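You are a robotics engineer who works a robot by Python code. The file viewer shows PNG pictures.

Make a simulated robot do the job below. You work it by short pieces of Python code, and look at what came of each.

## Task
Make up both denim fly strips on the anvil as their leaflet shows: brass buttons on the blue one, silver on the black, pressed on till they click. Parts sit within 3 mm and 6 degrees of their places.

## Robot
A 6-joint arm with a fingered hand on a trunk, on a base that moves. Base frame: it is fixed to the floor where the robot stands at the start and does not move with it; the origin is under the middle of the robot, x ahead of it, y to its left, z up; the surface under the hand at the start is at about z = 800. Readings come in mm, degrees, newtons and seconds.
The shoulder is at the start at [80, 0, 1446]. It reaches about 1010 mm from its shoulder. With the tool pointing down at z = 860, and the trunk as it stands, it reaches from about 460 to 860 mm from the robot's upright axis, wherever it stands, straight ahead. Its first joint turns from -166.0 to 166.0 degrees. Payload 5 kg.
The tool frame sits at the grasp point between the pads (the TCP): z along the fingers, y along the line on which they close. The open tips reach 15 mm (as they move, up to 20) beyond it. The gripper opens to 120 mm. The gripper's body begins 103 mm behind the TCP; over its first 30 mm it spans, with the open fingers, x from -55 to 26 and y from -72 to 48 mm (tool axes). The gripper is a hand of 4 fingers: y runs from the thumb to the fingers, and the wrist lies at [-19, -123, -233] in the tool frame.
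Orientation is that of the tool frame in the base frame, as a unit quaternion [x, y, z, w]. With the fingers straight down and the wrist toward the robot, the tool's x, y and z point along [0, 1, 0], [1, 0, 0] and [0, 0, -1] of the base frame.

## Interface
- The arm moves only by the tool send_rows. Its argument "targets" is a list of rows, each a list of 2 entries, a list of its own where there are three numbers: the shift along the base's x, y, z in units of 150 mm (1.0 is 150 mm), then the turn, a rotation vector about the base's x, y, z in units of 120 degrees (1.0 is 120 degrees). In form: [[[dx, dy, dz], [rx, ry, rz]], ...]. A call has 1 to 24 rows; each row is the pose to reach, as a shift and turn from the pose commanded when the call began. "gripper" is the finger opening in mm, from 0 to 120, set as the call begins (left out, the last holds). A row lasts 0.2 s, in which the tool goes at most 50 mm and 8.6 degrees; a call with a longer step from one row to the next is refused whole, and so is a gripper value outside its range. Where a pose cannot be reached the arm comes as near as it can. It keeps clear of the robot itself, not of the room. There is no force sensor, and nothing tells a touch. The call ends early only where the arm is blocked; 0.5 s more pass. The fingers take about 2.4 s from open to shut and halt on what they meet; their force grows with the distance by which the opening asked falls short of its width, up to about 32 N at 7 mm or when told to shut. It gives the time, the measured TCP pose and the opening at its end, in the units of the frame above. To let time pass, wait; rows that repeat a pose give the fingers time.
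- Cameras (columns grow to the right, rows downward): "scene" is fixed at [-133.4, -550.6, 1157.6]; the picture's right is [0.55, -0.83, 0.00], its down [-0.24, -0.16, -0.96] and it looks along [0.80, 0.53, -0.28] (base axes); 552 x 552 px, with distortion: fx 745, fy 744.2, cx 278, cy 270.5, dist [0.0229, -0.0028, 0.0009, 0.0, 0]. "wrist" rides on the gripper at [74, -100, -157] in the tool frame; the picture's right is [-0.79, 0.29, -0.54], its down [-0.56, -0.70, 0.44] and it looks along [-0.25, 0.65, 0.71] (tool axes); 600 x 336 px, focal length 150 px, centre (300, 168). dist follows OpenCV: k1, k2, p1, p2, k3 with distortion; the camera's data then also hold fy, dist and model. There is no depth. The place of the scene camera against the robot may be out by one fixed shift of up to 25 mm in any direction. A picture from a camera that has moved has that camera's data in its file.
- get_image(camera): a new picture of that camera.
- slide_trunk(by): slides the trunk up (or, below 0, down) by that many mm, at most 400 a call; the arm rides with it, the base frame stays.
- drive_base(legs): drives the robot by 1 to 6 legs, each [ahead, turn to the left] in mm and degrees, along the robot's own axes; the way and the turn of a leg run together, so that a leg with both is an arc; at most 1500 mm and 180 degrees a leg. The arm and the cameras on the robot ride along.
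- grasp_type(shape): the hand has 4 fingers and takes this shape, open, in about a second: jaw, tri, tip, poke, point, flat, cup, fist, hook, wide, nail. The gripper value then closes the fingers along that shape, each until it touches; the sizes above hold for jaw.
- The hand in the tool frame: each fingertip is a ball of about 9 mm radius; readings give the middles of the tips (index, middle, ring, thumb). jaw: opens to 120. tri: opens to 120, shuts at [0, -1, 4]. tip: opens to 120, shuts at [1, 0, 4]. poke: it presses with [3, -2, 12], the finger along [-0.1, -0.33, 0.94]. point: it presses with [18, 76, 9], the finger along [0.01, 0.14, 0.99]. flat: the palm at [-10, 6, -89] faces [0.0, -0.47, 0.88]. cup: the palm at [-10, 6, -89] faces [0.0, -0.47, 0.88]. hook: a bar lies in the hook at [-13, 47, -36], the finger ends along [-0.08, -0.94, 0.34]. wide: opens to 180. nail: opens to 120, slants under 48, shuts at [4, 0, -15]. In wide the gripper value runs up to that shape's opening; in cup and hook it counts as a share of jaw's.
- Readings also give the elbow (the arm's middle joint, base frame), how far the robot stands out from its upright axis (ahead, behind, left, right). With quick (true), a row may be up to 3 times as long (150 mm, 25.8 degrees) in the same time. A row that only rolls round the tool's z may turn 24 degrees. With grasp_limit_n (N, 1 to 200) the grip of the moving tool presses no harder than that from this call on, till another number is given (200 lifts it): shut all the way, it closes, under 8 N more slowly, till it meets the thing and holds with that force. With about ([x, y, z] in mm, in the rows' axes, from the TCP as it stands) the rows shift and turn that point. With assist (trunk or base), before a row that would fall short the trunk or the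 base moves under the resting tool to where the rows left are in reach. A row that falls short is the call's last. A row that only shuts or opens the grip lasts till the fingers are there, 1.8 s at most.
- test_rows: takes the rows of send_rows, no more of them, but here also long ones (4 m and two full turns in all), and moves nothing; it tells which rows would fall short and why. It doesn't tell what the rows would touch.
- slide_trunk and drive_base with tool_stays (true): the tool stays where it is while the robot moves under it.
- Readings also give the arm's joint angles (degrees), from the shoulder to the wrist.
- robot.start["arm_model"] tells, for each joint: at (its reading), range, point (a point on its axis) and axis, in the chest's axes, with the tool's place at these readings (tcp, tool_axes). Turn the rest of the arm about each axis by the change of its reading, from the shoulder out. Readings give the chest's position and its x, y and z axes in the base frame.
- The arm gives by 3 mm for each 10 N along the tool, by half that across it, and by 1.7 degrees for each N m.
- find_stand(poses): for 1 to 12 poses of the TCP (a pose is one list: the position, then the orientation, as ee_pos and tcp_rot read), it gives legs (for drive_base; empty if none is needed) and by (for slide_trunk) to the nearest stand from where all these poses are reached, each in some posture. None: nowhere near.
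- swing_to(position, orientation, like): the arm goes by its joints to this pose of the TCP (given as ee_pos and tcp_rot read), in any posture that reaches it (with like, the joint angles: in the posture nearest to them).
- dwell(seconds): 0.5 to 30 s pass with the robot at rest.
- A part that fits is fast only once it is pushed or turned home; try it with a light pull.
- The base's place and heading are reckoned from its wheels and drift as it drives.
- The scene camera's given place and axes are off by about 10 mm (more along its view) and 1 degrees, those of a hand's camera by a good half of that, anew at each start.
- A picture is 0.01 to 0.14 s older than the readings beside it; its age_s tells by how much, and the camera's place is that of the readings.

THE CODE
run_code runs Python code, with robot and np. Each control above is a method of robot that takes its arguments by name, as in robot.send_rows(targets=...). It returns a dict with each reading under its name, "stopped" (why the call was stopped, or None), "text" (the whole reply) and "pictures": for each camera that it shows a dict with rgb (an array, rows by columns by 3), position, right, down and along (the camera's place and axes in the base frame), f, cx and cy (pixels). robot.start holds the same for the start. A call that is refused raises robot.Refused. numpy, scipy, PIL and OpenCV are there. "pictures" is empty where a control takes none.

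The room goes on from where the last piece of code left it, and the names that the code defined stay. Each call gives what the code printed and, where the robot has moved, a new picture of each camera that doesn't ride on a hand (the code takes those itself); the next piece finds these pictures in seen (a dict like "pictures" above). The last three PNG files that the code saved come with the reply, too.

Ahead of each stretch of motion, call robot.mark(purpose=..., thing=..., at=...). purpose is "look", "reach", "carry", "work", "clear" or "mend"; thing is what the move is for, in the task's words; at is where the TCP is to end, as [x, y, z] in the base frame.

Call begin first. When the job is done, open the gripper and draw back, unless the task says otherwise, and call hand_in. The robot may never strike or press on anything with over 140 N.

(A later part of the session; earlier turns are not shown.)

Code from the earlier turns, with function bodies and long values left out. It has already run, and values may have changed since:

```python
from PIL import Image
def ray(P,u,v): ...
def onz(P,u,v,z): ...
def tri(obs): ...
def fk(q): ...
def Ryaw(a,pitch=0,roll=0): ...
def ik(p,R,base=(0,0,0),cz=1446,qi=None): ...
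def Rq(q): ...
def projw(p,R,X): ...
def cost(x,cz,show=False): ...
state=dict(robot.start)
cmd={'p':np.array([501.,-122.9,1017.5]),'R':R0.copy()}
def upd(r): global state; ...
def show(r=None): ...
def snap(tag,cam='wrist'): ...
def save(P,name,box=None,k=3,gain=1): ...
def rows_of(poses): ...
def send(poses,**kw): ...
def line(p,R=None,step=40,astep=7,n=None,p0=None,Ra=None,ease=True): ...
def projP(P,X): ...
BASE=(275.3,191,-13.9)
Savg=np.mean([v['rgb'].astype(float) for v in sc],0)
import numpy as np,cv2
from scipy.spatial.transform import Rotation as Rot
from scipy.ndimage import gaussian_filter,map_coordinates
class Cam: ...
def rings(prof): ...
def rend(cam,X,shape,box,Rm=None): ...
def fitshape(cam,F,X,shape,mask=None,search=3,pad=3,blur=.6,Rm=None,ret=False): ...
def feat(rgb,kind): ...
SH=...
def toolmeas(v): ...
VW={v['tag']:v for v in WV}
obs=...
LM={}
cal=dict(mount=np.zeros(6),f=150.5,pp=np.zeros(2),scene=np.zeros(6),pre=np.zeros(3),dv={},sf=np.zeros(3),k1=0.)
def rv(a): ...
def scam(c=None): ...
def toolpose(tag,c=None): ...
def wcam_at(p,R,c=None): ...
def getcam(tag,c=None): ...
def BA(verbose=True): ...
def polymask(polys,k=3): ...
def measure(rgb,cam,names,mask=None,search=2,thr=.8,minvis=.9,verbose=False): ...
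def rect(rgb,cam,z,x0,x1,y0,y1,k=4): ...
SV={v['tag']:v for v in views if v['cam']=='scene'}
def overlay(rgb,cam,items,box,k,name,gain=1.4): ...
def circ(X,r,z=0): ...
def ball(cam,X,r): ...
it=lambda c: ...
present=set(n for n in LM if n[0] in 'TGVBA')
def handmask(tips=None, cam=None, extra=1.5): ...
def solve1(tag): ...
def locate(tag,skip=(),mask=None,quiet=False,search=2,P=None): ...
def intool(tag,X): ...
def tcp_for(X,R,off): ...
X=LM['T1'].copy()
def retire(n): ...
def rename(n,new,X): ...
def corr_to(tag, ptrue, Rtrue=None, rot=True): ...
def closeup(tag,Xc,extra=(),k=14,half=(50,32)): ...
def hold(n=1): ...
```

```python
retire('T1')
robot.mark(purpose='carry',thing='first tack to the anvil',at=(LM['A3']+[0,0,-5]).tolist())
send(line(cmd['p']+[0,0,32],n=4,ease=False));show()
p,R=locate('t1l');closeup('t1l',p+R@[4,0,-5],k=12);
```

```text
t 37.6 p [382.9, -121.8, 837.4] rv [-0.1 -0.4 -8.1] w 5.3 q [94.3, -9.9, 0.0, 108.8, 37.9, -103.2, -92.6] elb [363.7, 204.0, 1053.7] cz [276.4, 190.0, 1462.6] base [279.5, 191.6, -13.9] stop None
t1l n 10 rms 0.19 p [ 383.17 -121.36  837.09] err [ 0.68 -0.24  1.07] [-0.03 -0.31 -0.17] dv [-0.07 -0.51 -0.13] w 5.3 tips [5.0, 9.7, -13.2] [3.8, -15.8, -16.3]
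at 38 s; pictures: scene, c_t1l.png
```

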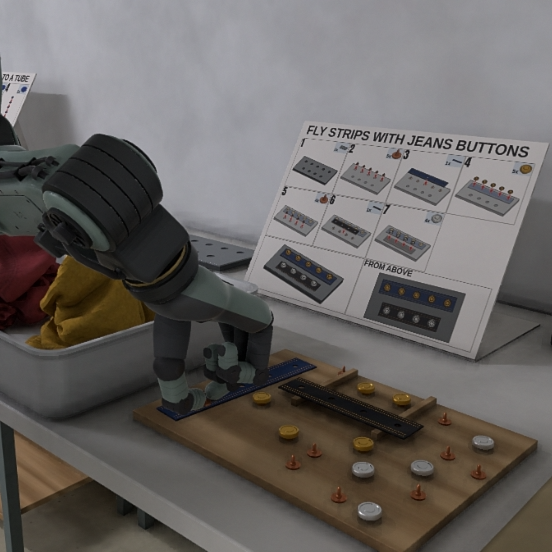

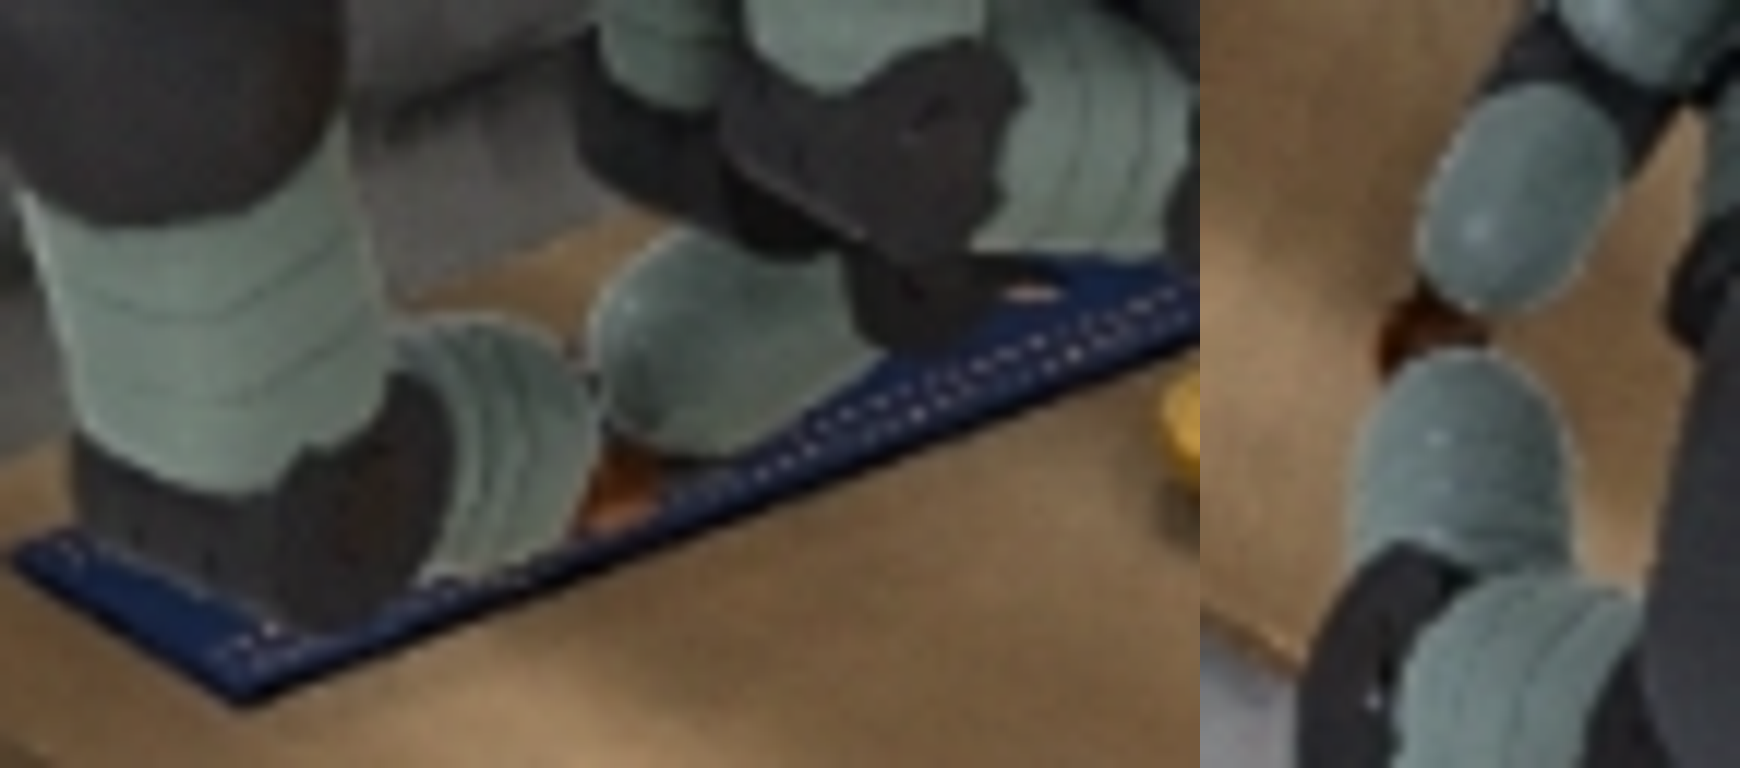

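```python
from scipy.interpolate import CubicSpline,PchipInterpolator
def spline(wps,R1=None,vmax=47,acc=14,dec=11,rs=(0,1),v0=0,v1=0):
    P=np.array([cmd['p']]+[np.array(w_,float) for w_ in wps]);d=np.r_[0,np.cumsum(np.linalg.norm(np.diff(P,axis=0),axis=1))]
    f=PchipInterpolator(d,P) if len(P)>2 else (lambda u:P[0]+np.outer(u/d[-1],P[1]-P[0]))
    u=np.linspace(0,d[-1],600);Q=f(u)
    if len(P)>2:
        k=25;Qe=np.vstack([2*Q[0]-Q[k*3:0:-1],Q,2*Q[-1]-Q[-2:-k*3-2:-1]]);Q=gaussian_filter(Qe,(k*.6,0))[k*3:-k*3]
    s=np.r_[0,np.cumsum(np.linalg.norm(np.diff(Q,axis=0),axis=1))];L=s[-1]
    R1=cmd['R'] if R1 is None else R1;r=Rot.from_matrix(R1@cmd['R'].T).as_rotvec()
    for n in range(2,80):
        i=np.arange(n);v=np.minimum(vmax,np.minimum(v0+acc*(i+.6),v1+dec*(n-i-.65)))
        if v.sum()<L: continue
        ss=np.cumsum(v)/v.sum();x=np.clip((ss-rs[0])/(rs[1]-rs[0]),0,1);x=.5*x+.5*(3*x*x-2*x**3)
        if np.degrees(np.linalg.norm(r))*np.diff(np.r_[0,x]).max()<8.2: break
    return [(np.array([np.interp(a*L,s,Q[:,j]) for j in range(3)]),Rot.from_rotvec(r*b).as_matrix()@cmd['R']) for a,b in zip(ss,x)]
def run(poses,test=True,**kw):
    while poses:
        n=len(poses) if len(poses)<=24 else (len(poses)+1)//2;a,poses=poses[:n],poses[n:]
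        if test:
            t=robot.test_rows(targets=rows_of(a))['text']
            if not t.startswith('every row'): raise RuntimeError(t)
        r=send(a,**kw);kw={}
        if r['stopped']: raise RuntimeError(r['stopped'])
    return r
ps_=spline([(430,-115,890),(560,-70,920),(680,70,925),(770,240,925),(880,300,905)],Ryaw(-7.8));print(len(ps_))
run(ps_);show()
present|={'A%d'%i for i in range(1,10)}
p,R=locate('an1',search=4);save(VW['an1'],'w.png',gain=1.3)
```

```text
20
Traceback (most recent call last):
  File "code29", line 27, in <module>
    run(ps_);show()
    ~~~^^^^^
  File "code29", line 22, in run
    if not t.startswith('every row'): raise RuntimeError(t)
                                      ^^^^^^^^^^^^^^^^^^^^^
RuntimeError: would fall short: row 8, 9, 10, 11, 12, 13, 14, 15, 16, 17, 18, 19, 20 (row 8: the arm would meet the robot's body; short by 7.0 mm and 0.0 degrees; another posture of the arm reaches the last pose; with assist the robot looks for a place from which the rows are in reach)
fingertips at the last pose, as now bent (base frame): [[891.0, 304.0, 919.0], [875.0, 290.0, 969.0], [869.0, 268.0, 978.0], [865.0, 305.0, 921.0]]
at 38 s; pictures: scene
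```

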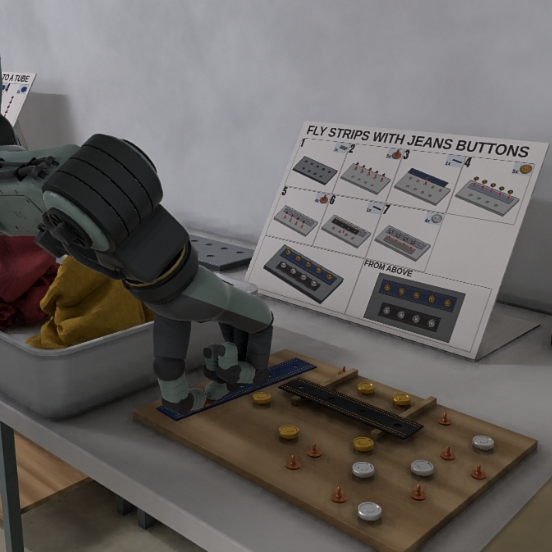

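```python
def joints(poses):
    q=state['joint angles'];out=[]
    for p,R in poses:
        q,e,pts=ik(p,R,BASE,state['chest position'][2],q);out.append(np.r_[p,q,e,pts[3]])
    return np.array(out)
print(joints(ps_)[4:13])
for wps in ([(430,-130,880),(580,-110,905),(710,20,910),(780,220,915),(880,300,905)],[(440,-135,875),(600,-120,900),(725,20,905),(785,220,910),(880,300,905)]):
    ps_=spline(wps,Ryaw(-7.8));print(len(ps_),robot.test_rows(targets=rows_of(ps_))['text'][:150]);print(joints(ps_)[4:15])
```

```text
[[ 504.5  -94.3  912.    70.3  -14.     0.   125.2   36.3  -98.9  -66.4    0.   346.7  232.7 1058.3]
 [ 545.2  -77.2  918.4   61.   -15.2    0.   127.2   33.7  -94.7  -58.8    0.   334.8  238.7 1059.6]
 [ 582.5  -53.1  921.4   51.3  -16.5    0.   128.8   30.4  -90.1  -51.1    0.   319.8  243.3 1061.3]
 [ 613.9  -21.7  923.1   41.2  -18.2    0.   130.4   26.3  -85.5  -42.9    0.   301.1  246.1 1063.8]
 [ 641.4   13.4  924.2   30.5  -19.6    0.   131.5   21.2  -81.4  -33.9    0.   281.5  241.8 1066.1]
 [ 666.7   50.1  924.9   19.3  -20.1    0.   132.    15.3  -78.1  -23.9    0.   266.5  228.5 1067. ]
 [ 690.2   88.   925.     8.2  -19.6    0.   131.6    8.7  -76.1  -13.5    0.   260.4  209.3 1066. ]
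 [ 709.6  128.1  925.    -2.7  -18.5    0.   130.9    2.1  -75.5   -3.2    0.   262.5  189.8 1064.2]
 [ 727.2  169.   925.   -12.7  -16.4    0.   129.4   -4.1  -76.1    6.3    0.   274.8  173.5 1061.2]]
20 every row is in reach
fingertips at the last pose, as now bent (base frame): [[891.0, 304.0, 919.0], [875.0, 290.0, 969.0], [869.0, 268.0, 978.0], [86
[[ 521.  -121.6  899.1   67.7  -10.3    0.   119.8   35.5  -96.1  -65.4    0.   347.9  205.9 1055.1]
 [ 566.2 -112.9  903.9   58.9   -9.9    0.   120.2   33.   -92.2  -58.1    0.   343.5  202.1 1054.9]
 [ 608.9  -95.7  906.4   50.1   -9.8    0.   120.6   30.   -88.2  -50.9    0.   339.2  199.9 1054.9]
 [ 644.8  -66.7  907.7   41.3  -10.8    0.   121.7   26.4  -84.5  -43.6    0.   331.3  203.  1055.5]
 [ 675.2  -31.8  908.7   32.2  -11.8    0.   122.8   22.2  -81.   -35.8    0.   321.4  204.7 1056.2]
 [ 701.4    6.3  909.6   22.9  -12.6    0.   123.6   17.3  -78.2  -27.5    0.   312.   202.5 1056.9]
 [ 722.1   47.6  910.9   13.4  -13.2    0.   124.3   11.9  -76.   -18.7    0.   303.7  197.3 1057.5]
 [ 736.3   91.6  912.3    3.8  -13.7    0.   125.     6.1  -74.8   -9.5    0.   296.8  189.7 1057.9]
 [ 748.2  136.4  913.5   -5.9  -13.4    0.   125.     0.1  -74.6   -0.1    0.   296.7  179.7 1057.6]
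 [ 761.9  180.6  914.5  -15.2  -11.8    0.   123.7   -5.6  -75.4    8.7    0.   307.9  170.9 1056.2]
 [ 782.5  221.9  914.8  -22.8   -8.3    0.   120.6  -10.2  -76.8   15.8    0.   333.   168.7 1054.2]]
21 every row is in reach
fingertips at the last pose, as now bent (base frame): [[891.0, 304.0, 919.0], [875.0, 290.0, 969.0], [869.0, 268.0, 978.0], [86
[[ 519.3 -130.8  891.3   68.3   -9.2    0.   117.5   35.6  -95.4  -66.6    0.   349.2  198.7 1054.6]
 [ 562.9 -125.9  896.8   60.2   -8.5    0.   117.7   33.4  -91.9  -59.7    0.   346.9  192.7 1054.3]
 [ 606.1 -116.9  900.2   52.2   -7.5    0.   117.4   30.8  -88.5  -53.1    0.   347.   185.1 1054. ]
 [ 643.8  -94.2  902.    44.3   -7.8    0.   117.9   27.7  -85.1  -46.4    0.   344.2  185.9 1054. ]
 [ 674.   -61.9  903.1   36.3   -8.9    0.   119.2   24.1  -81.9  -39.6    0.   337.   191.  1054.5]
 [ 699.4  -25.7  903.9   28.1  -10.1    0.   120.5   20.1  -79.1  -32.4    0.   328.1  194.2 1055.1]
 [ 721.    13.   904.8   19.6  -11.     0.   121.4   15.5  -76.7  -24.6    0.   319.7  193.8 1055.6]
 [ 737.4   54.1  906.1   10.9  -11.8    0.   122.3   10.5  -75.   -16.4    0.   311.7  190.9 1056.2]
 [ 748.6   96.9  907.4    2.   -12.4    0.   123.     5.   -74.    -7.8    0.   305.3  185.4 1056.7]
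 [ 758.3  140.1  908.6   -7.   -12.2    0.   123.1   -0.6  -73.9    0.9    0.   305.   177.7 1056.5]
 [ 769.9  182.8  909.6  -15.6  -10.8    0.   122.    -5.9  -74.7    9.2    0.   314.8  170.7 1055.5]]
at 38 s; pictures: scene
```

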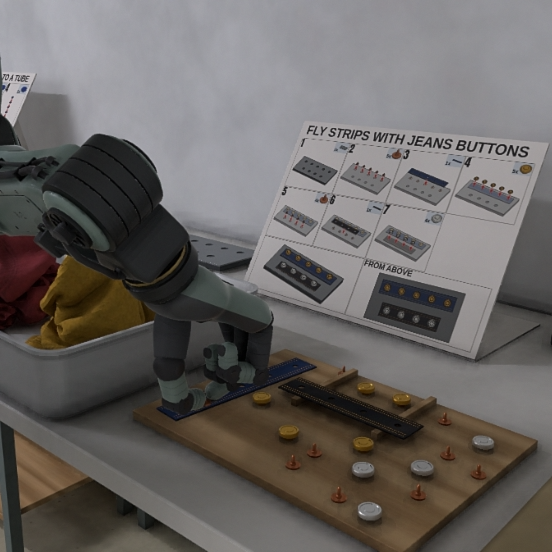

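```python
ps_=spline([(430,-130,880),(580,-110,905),(710,20,910),(780,220,915),(880,300,900)],Ryaw(-7.8))
run(ps_);show()
present|={'A%d'%i for i in range(1,10)}
p,R=locate('an1',search=4);save(VW['an1'],'w.png',gain=1.3);SV['an1']=snap('an1','scene')
```

```text
t 42.1 p [881.1, 301.8, 900.3] rv [ 0.1 -0.1 -8.1] w 3.4 q [-31.5, 6.8, 0.0, 101.5, -15.7, -74.7, 25.2] elb [437.6, 199.0, 1065.3] cz [276.4, 190.0, 1462.6] base [279.4, 191.6, -13.9] stop None
an1 n 8 rms 0.14 p [880.33 301.99 901.11] err [0.33 1.99 1.11] [ 0.1  -0.16 -0.31] dv [-0.86  0.53  0.92] w 3.4 tips [5.0, 9.7, -13.2] [3.8, -15.8, -16.3]
at 42 s; pictures: scene, w.png
```

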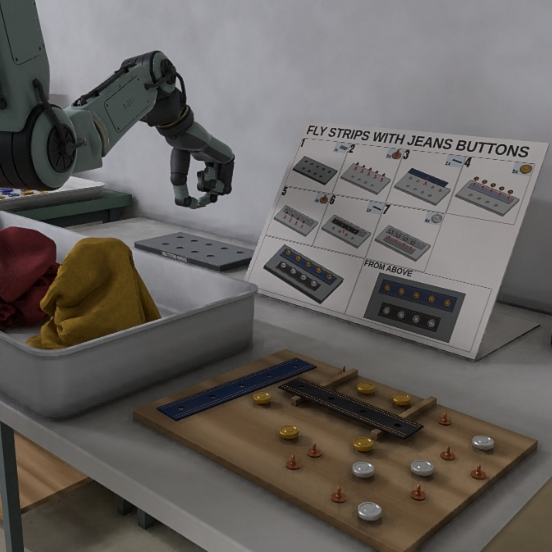

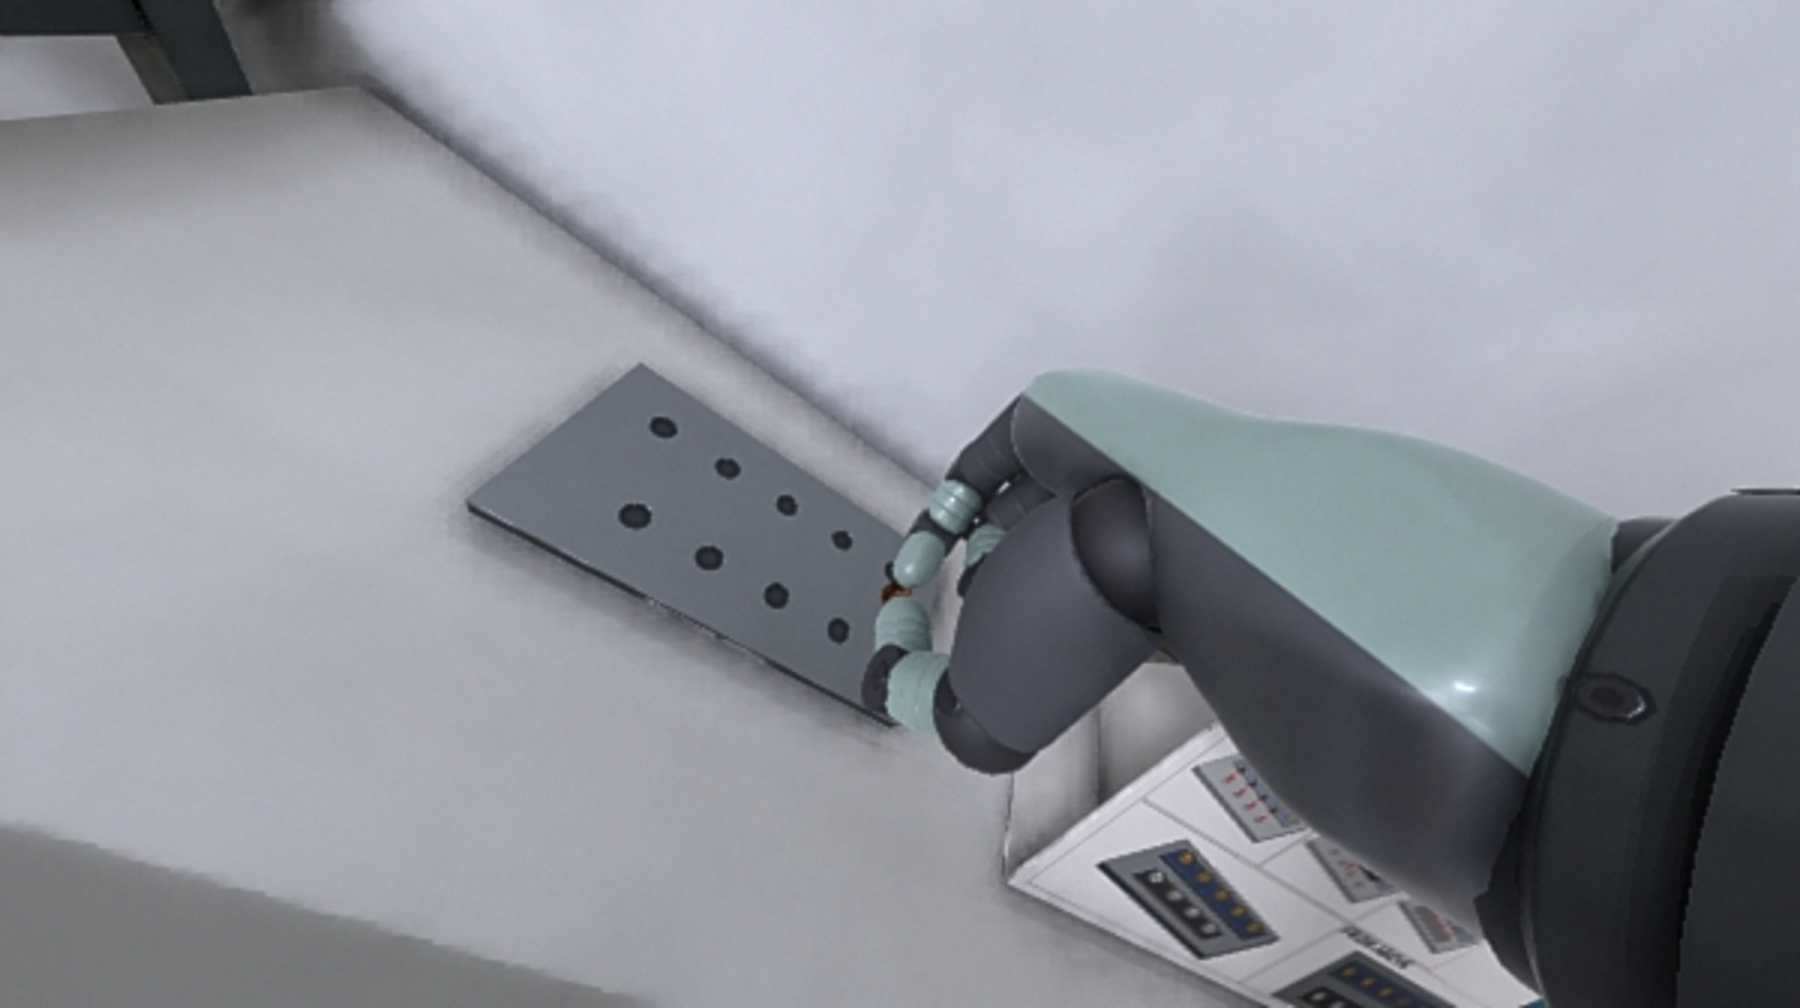

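```python
obs['an1']['Lbl']=(1008.5/3-.5,884.5/3-.5,.5,0)
BA(False)
print(cal['mount'],cal['f']);
for i in range(1,10): print(LM['A%d'%i],end=' ')
print()
c=getcam('an1');F=feat(VW['an1']['rgb'],'dark')
for r in (6.5,7,7.5,8,8.5):
    print(r,[round(fitshape(c,F,LM[n],[[(r,-.01),(r,.01)]])[1],3) for n in('A1','A2','A6','A7','A8')])
for r in (6,6.5,7,7.5):
    sh=[[(r,0),(r,1.5)]]+SH['tack'][1:]
    print(r,[round(fitshape(getcam(t),feat(VW[t]['rgb'],'tack'),LM['T1'],sh)[1],3) for t in('t1h','t1e','t1f','stand')],[round(fitshape(scam(),feat(Savg,'tack'),LM[n],sh)[1],3) for n in('T3','T4','T5')])
p,R=toolpose('an1')
save(rect(VW['an1']['rgb'],c,LM['A1'][2],850,1020,220,490,5),'a.png',k=1,gain=1.5)
def held_fit(tag,kind,z,guess,shape=None,mask=None,search=2):
    c=wcam_at(np.zeros(3),np.eye(3));Rm=np.diag([1,-1,-1.])
    m=handmask(VW[tag]['st']['fingertips'],extra=.8) if mask is None else mask
    r=fitshape(c,feat(VW[tag]['rgb'],kind),np.array([guess[0],guess[1],z]),shape or SH[kind],m,search=search,Rm=Rm)
    return c.onz(r[0],z),r[1],r[2]
ims=[]
for t in('t1h2','t1l','an1'):
    h=held_fit(t,'tack',-5.7,(4,-2.5));print(t,h)
    ims.append(overlay(VW[t]['rgb'],wcam_at(np.zeros(3),np.eye(3)),[(circ(h[0],6.5),(0,255,0)),(h[0]+[0,0,-11],(255,255,0))],(286,182,314,212),20,None,1.8))
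Image.fromarray(np.hstack(ims)).save('b.png')
```

```text
[-1.6  3.   1.4 -0.5  0.5  0.7] 150.41351190684796
[971.1 429.5 814.7] [965.3 387.8 814.7] [959.6 346.3 814.7] [954.  304.4 814.7] [948.2 262.6 814.7] [912.5 416.2 814.7] [906.7 374.5 814.7] [901.2 332.9 814.7] [895.6 291.4 814.7] 
6.5 [np.float64(0.945), np.float64(0.953), np.float64(0.924), np.float64(0.945), np.float64(0.945)]
7 [np.float64(0.973), np.float64(0.974), np.float64(0.963), np.float64(0.971), np.float64(0.972)]
7.5 [np.float64(0.973), np.float64(0.971), np.float64(0.966), np.float64(0.963), np.float64(0.968)]
8 [np.float64(0.949), np.float64(0.947), np.float64(0.936), np.float64(0.925), np.float64(0.941)]
8.5 [np.float64(0.905), np.float64(0.906), np.float64(0.881), np.float64(0.871), np.float64(0.893)]
6 [np.float64(0.968), np.float64(0.948), np.float64(0.947), np.float64(0.944)] [np.float64(0.943), np.float64(0.945), np.float64(0.917)]
6.5 [np.float64(0.967), np.float64(0.953), np.float64(0.954), np.float64(0.96)] [np.float64(0.955), np.float64(0.964), np.float64(0.936)]
7 [np.float64(0.948), np.float64(0.942), np.float64(0.943), np.float64(0.953)] [np.float64(0.947), np.float64(0.957), np.float64(0.929)]
7.5 [np.float64(0.916), np.float64(0.917), np.float64(0.916), np.float64(0.923)] [np.float64(0.92), np.float64(0.926), np.float64(0.9)]
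t1h2 (array([ 3.5, -2.4, -5.7]), np.float64(0.9760698582191638), np.float64(0.12504787958027935))
t1l (array([ 3.3, -3. , -5.7]), np.float64(0.9817195026673476), np.float64(0.08554676999822176))
an1 (array([ 4.5, -3.6, -5.7]), np.float64(0.9821734403920864), np.float64(0.13353011866284545))
at 42 s; pictures: a.png, b.png
```

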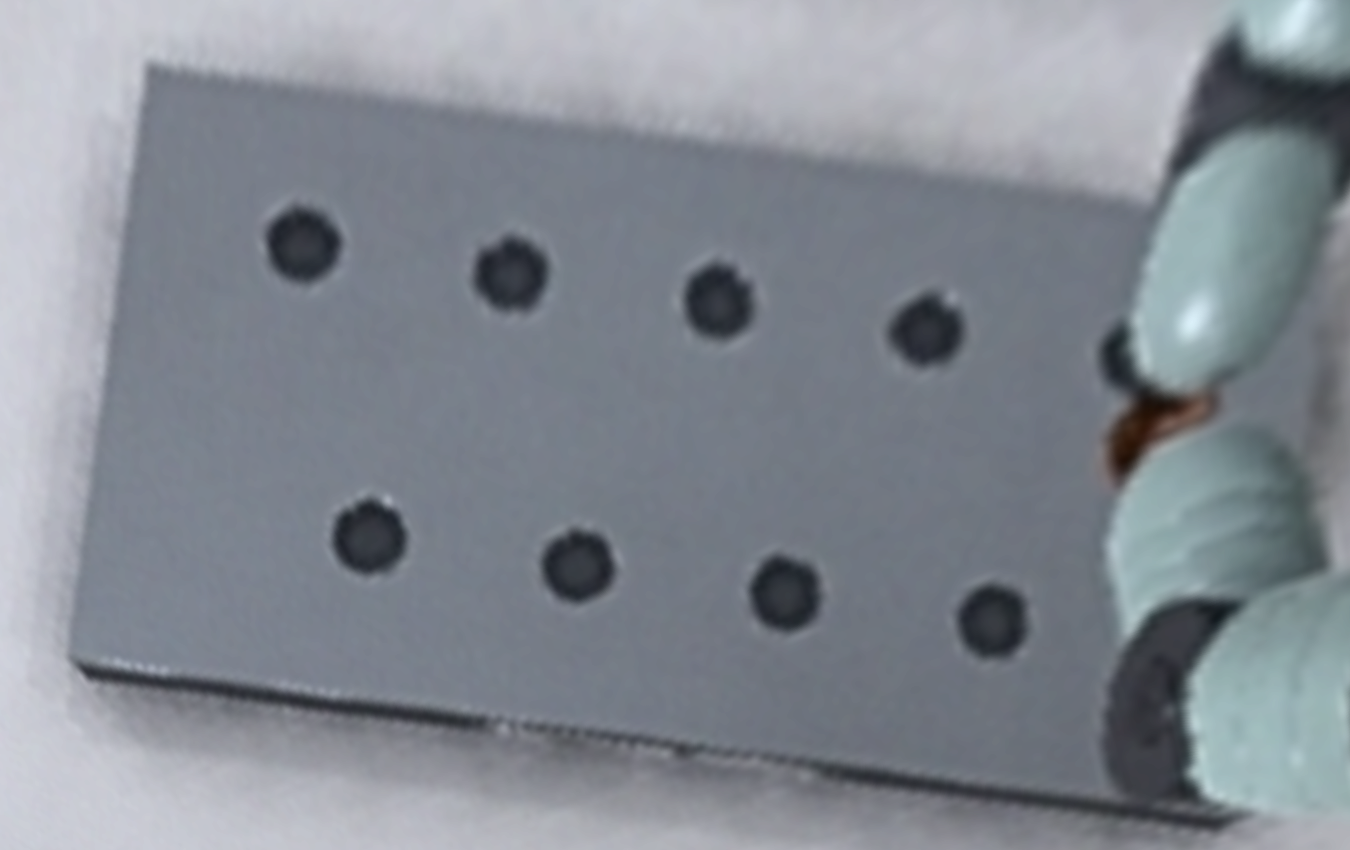

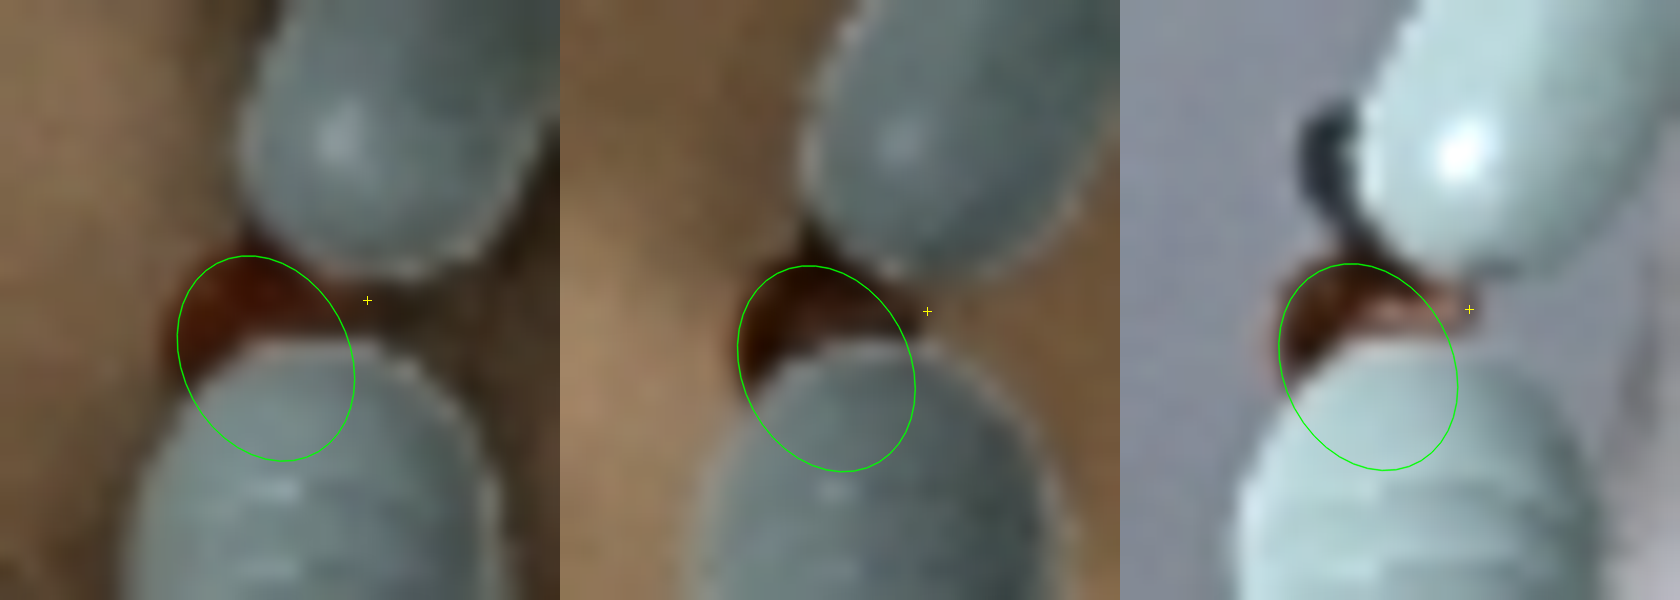

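```python
def fingermask(rgb,d=1):
    g=rgb.astype(float);m=(((g[...,1]-g[...,0])>.07*g[...,1]+2)&(g[...,1]>g[...,2]-8)&(g[...,1]>45)).astype(np.uint8)
    m=cv2.morphologyEx(m,cv2.MORPH_CLOSE,np.ones((3,3),np.uint8))
    if d: m=cv2.dilate(m,cv2.getStructuringElement(cv2.MORPH_CROSS,(3,3)),iterations=d)
    return m==0
CT=lambda: wcam_at(np.zeros(3),np.eye(3))
FL=np.diag([1,-1,-1.])
for t in('t1f','t1g','t1h2'): print(t,intool(t,LM['T1']), held_fit(t,'tack',intool(t,LM['T1'])[2],(4,0 if t!='t1h2' else -2.5),mask=fingermask(VW[t]['rgb'])))
zt=intool('t1h2',LM['T1'])[2]
rgb=VW['an1']['rgb'].astype(float);m=fingermask(rgb);m[:194,:]=False
for nm,F in(('dark',feat(rgb,'dark')),('tack',feat(rgb,'tack')),('r-b',rgb[...,0]-rgb[...,2]),('-b',-rgb[...,2])):
    r=fitshape(CT(),F,np.array([4,-3,zt]),SH['tack'],m,search=1,Rm=FL);print(nm,CT().onz(r[0],zt),r[1:])
ZA=LM['A1'][2]
held=np.array([4.2,-3,zt]);Ra=Ryaw(-7.8)
tgtA=tcp_for(LM['A5'],Ra,held)
def slow(p,R=None,vmax=25): return spline([p],R,vmax=vmax,acc=10,dec=4)
run(slow(tgtA+[0,0,9],Ra));show()
locate('a5h');print(intool('a5h',LM['A5']),held);closeup('a5h',LM['A5'],k=16,half=(30,22));
```

```text
t1f [ 2.8  1.3 -5.4] (array([ 2.6,  1.3, -5.4]), np.float64(0.9616116303640151), np.float64(0.9997766828215119))
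t1g [ 3.3  1.1 -5.5] (array([ 3.2,  2.2, -5.5]), np.float64(0.8222224921182073), np.float64(0.9168704134265261))
t1h2 [ 3.6  1.1 -5.2] (array([ 4.7, -2.2, -5.2]), np.float64(0.7103075981796777), np.float64(0.696105679019666))
dark [ 4.9 -2.5 -5.2] (np.float64(0.8160637206018635), np.float64(0.53798260279746))
tack [ 5.1 -3.4 -5.2] (np.float64(0.8236221335101402), np.float64(0.5086603966450008))
r-b [ 5.1 -3.  -5.2] (np.float64(0.9321919999354166), np.float64(0.5281474419435944))
-b [ 5.  -2.6 -5.2] (np.float64(0.8633713427251857), np.float64(0.5379098090721983))
t 44.4 p [951.2, 257.3, 818.3] rv [ 0.1 -0.1 -8.1] w 3.6 q [-24.1, 14.3, 0.0, 77.8, -13.0, -57.1, 21.9] elb [490.4, 197.0, 1075.7] cz [276.7, 190.1, 1462.6] base [279.5, 191.6, -13.9] stop None
a5h n 8 rms 0.10 p [951.36 259.49 818.61] err [0.77 1.45 0.16] [ 0.06 -0.15 -0.37] dv [0.46 1.49 0.29] w 3.6 tips [6.1, 9.6, -14.2] [3.8, -15.8, -16.3]
[ 2.6 -3.6  3.9] [ 4.2 -3.  -5.2]
at 44 s; pictures: scene, c_a5h.png
```

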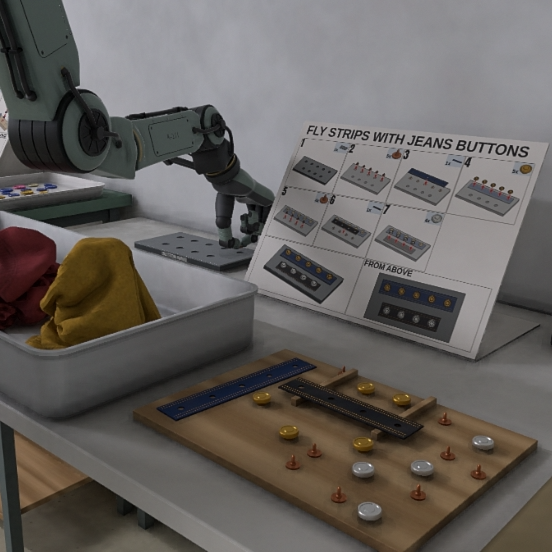

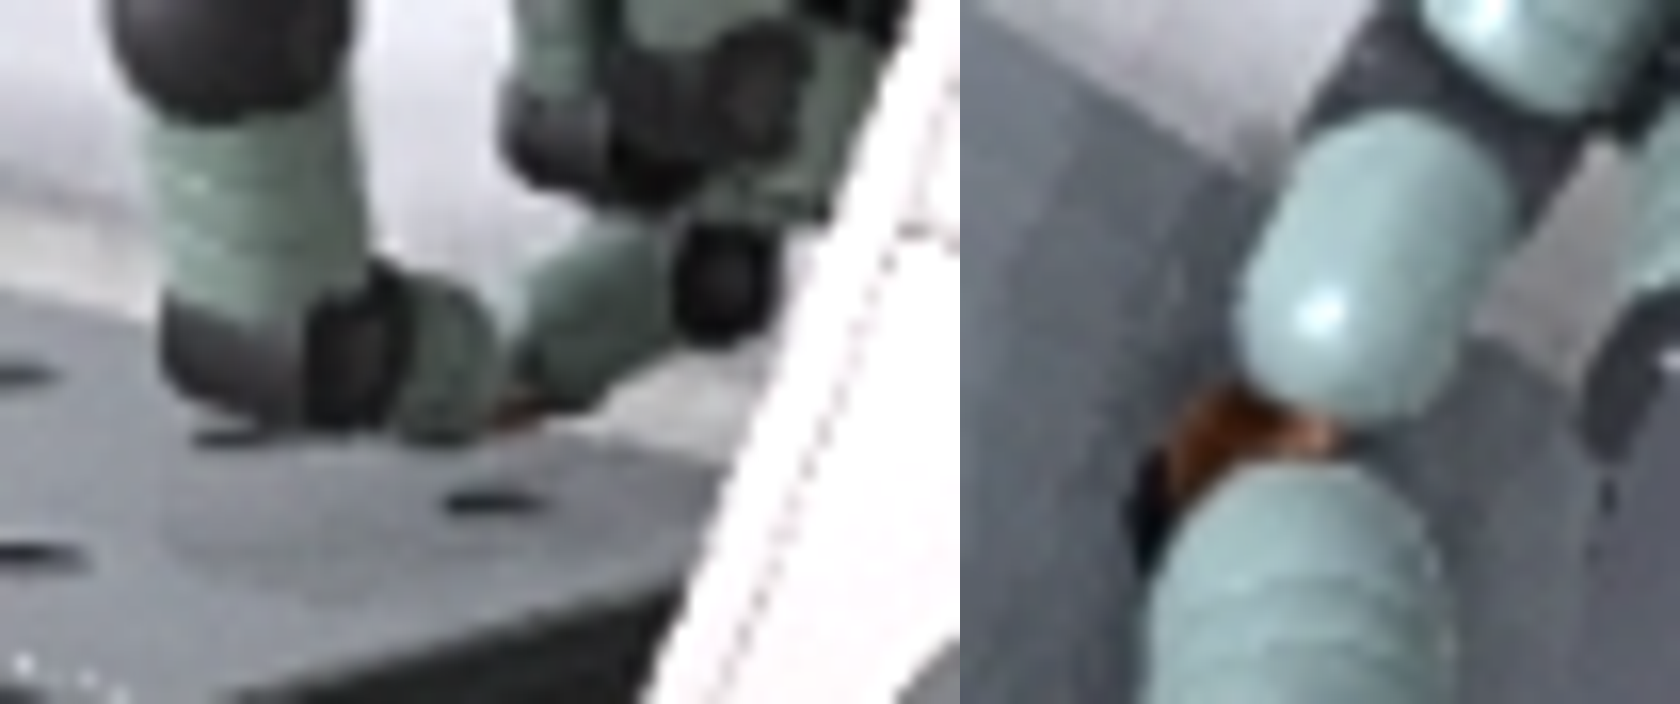

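```python
def heldtack(tag,z,guess=(4.8,-2.7),vmin=194):
    rgb=VW[tag]['rgb'].astype(float);m=fingermask(rgb)
    r=fitshape(CT(),rgb[...,0]-rgb[...,2],np.array([*guess,z]),SH['tack'],m,search=1,Rm=FL);return CT().onz(r[0],z),r[1]
print(heldtack('a5h',zt))
held=np.array([5.0,-2.7,zt])
def shift_to(tag,X,held,dz=0):
    p,R=toolpose(tag);return np.array(X)-(p+R@held)+[0,0,dz]
d=shift_to('a5h',LM['A5'],held,1.2);print(d)
send(line(cmd['p']+d,n=3));show()
locate('a5d');print(intool('a5d',LM['A5']),heldtack('a5d',zt));closeup('a5d',LM['A5'],k=16,half=(30,22));
```

```text
(array([ 5.8, -3.2, -5.2]), np.float64(0.8804900602553863))
[-1.2 -2.2 -8. ]
t 45.3 p [949.9, 255.7, 809.4] rv [ 0.1 -0.1 -8.1] w 3.6 q [-23.8, 14.1, 0.0, 76.5, -13.0, -55.6, 21.9] elb [487.1, 194.3, 1075.6] cz [276.5, 190.1, 1462.6] base [279.5, 191.6, -13.9] stop None
a5d n 8 rms 0.11 p [949.91 256.3  810.07] err [ 0.52  0.46 -0.42] [-0.   -0.13 -0.39] dv [0.48 0.45 0.21] w 3.6 tips [6.1, 9.6, -14.2] [3.8, -15.8, -16.3]
[ 6.  -2.6 -4.6] (array([ 6.1, -3. , -5.2]), np.float64(0.8955113738854915))
at 45 s; pictures: scene, c_a5d.png
```

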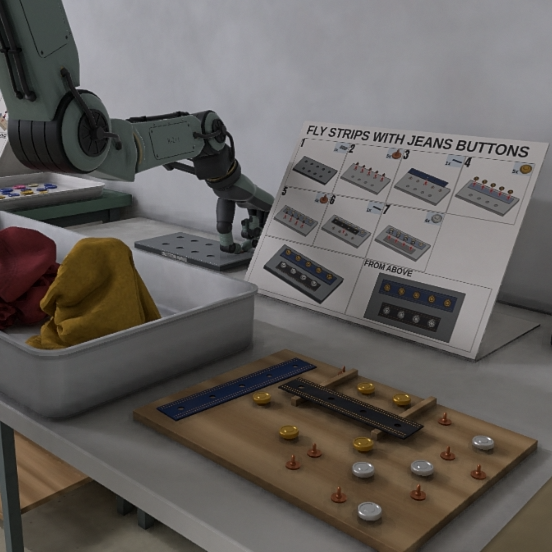

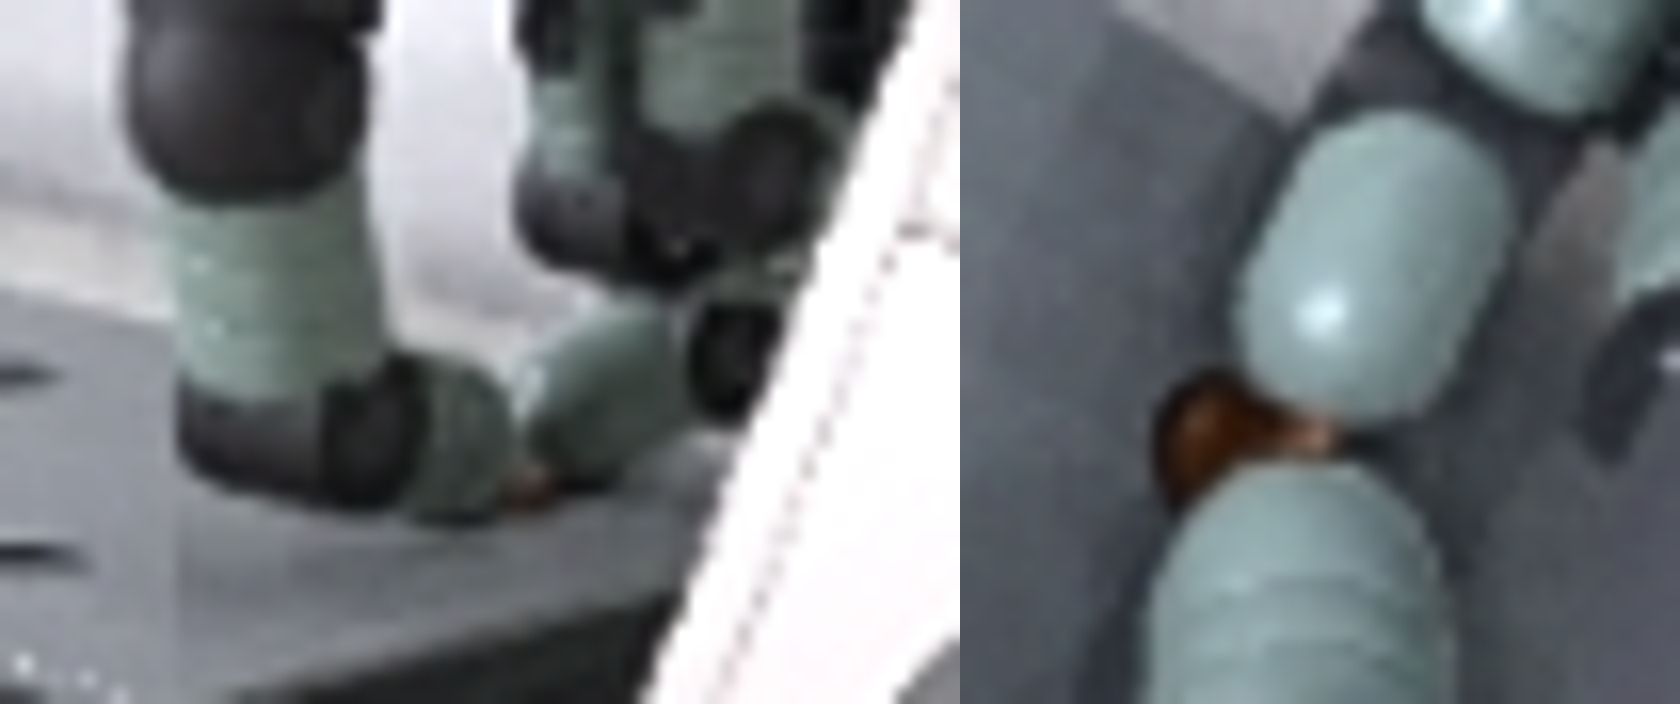

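```python
send(line(cmd['p']+Ra@[.8,0,0]+[0,0,-.5],n=2,ease=False));show()
locate('a5e');print(intool('a5e',LM['A5']),heldtack('a5e',zt));closeup('a5e',LM['A5'],k=16,half=(30,22));
```

```text
t 46.2 p [949.4, 257.2, 809.0] rv [ 0.1 -0.1 -8.1] w 3.6 q [-23.9, 14.2, 0.0, 76.4, -13.1, -55.6, 22.1] elb [491.3, 195.5, 1075.2] cz [276.6, 190.0, 1462.6] base [279.5, 191.6, -13.9] stop None
a5e n 8 rms 0.07 p [950.41 257.54 809.92] err [ 0.91  0.91 -0.07] [ 0.03 -0.09 -0.4 ] dv [1.31 0.3  0.82] w 3.6 tips [6.1, 9.6, -14.2] [3.8, -15.8, -16.3]
[ 4.7 -2.9 -4.8] (array([ 5.5, -2.7, -5.2]), np.float64(0.8737633765432637))
at 46 s; pictures: scene, c_a5e.png
```

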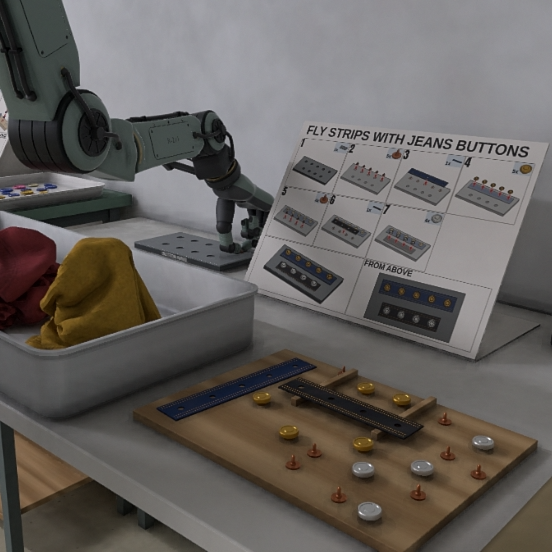

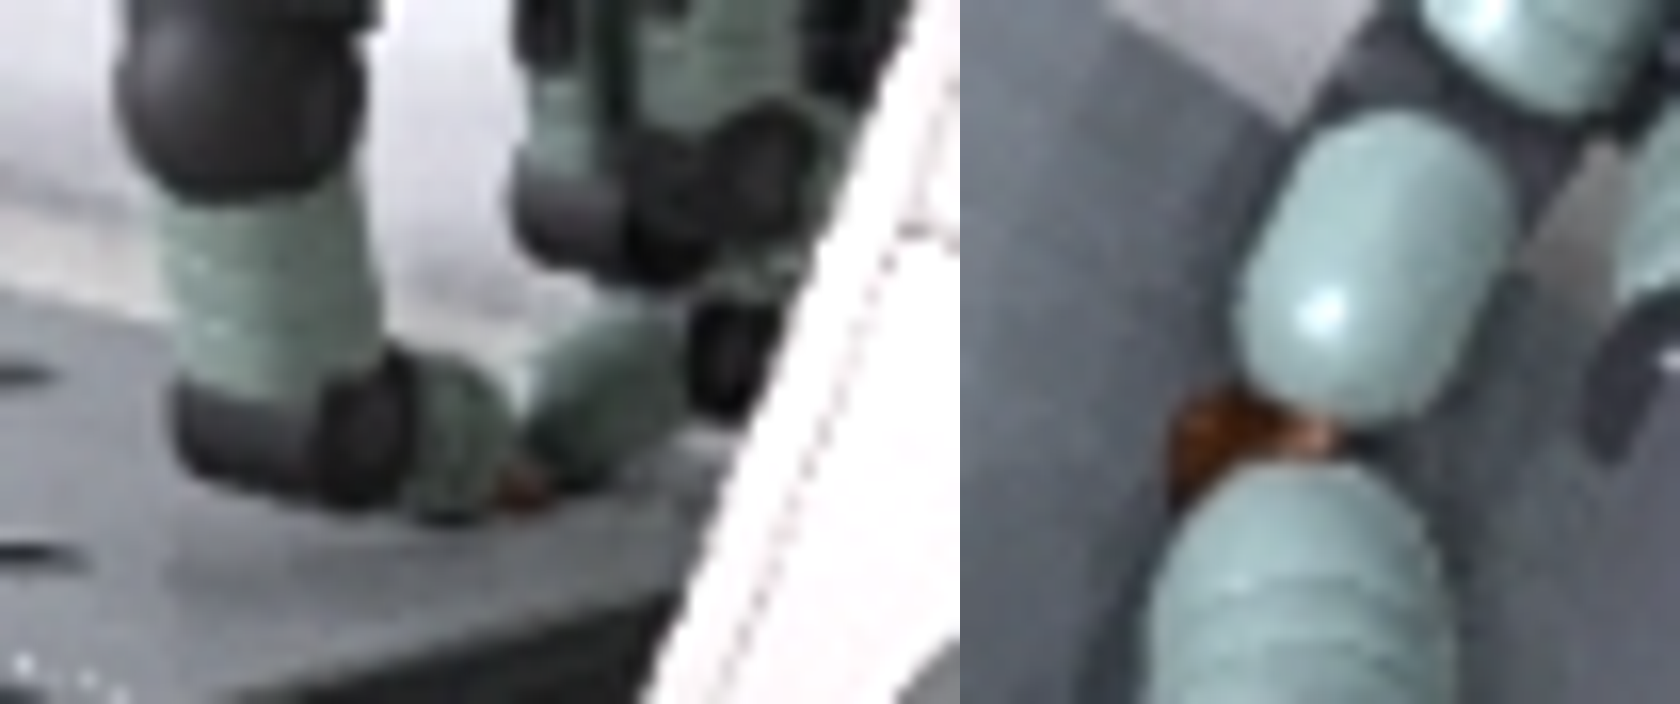

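```python
robot.mark(purpose='clear',thing='first tack',at=(cmd['p']+[0,0,20]).tolist())
send(hold(),gripper=22);show()
present.discard('A5')
locate('a5o');print(intool('a5o',LM['A5']));closeup('a5o',LM['A5'],k=16,half=(30,22));
def tack_in(tag,A,sink=1.5,mask=None):
    v=VW[tag];rgb=v['rgb'].astype(float);c=getcam(tag);X=LM[A]-[0,0,sink]
    r=fitshape(c,rgb[...,0]-rgb[...,2],X,SH['tack'],fingermask(rgb) if mask is None else mask,search=2)
    return toolpose(tag)[1].T@(c.onz(r[0],X[2])-X),round(r[1],2),round(r[2],2)
print(tack_in('a5o','A5'),tack_in('a5o','A5',0))
```

```text
t 47.6 p [949.3, 257.1, 809.0] rv [ 0.1 -0.1 -8.1] w 23.1 q [-23.9, 14.2, 0.0, 76.4, -13.1, -55.6, 22.1] elb [491.3, 195.5, 1075.2] cz [276.6, 190.1, 1462.6] base [279.5, 191.6, -13.9] stop None
a5o n 8 rms 0.08 p [950.27 257.65 809.83] err [ 0.77  1.02 -0.16] [ 0.02 -0.1  -0.38] dv [1.26 0.51 0.73] w 23.1 tips [3.5, 21.4, -14.8] [2.0, -21.8, -15.6]
[ 4.6 -2.8 -4.9]
(array([-0.1,  0.4,  0. ]), np.float64(0.94), np.float64(0.92)) (array([ 0.6, -0.5, -0. ]), np.float64(0.94), np.float64(0.91))
at 48 s; pictures: scene, c_a5o.png
```

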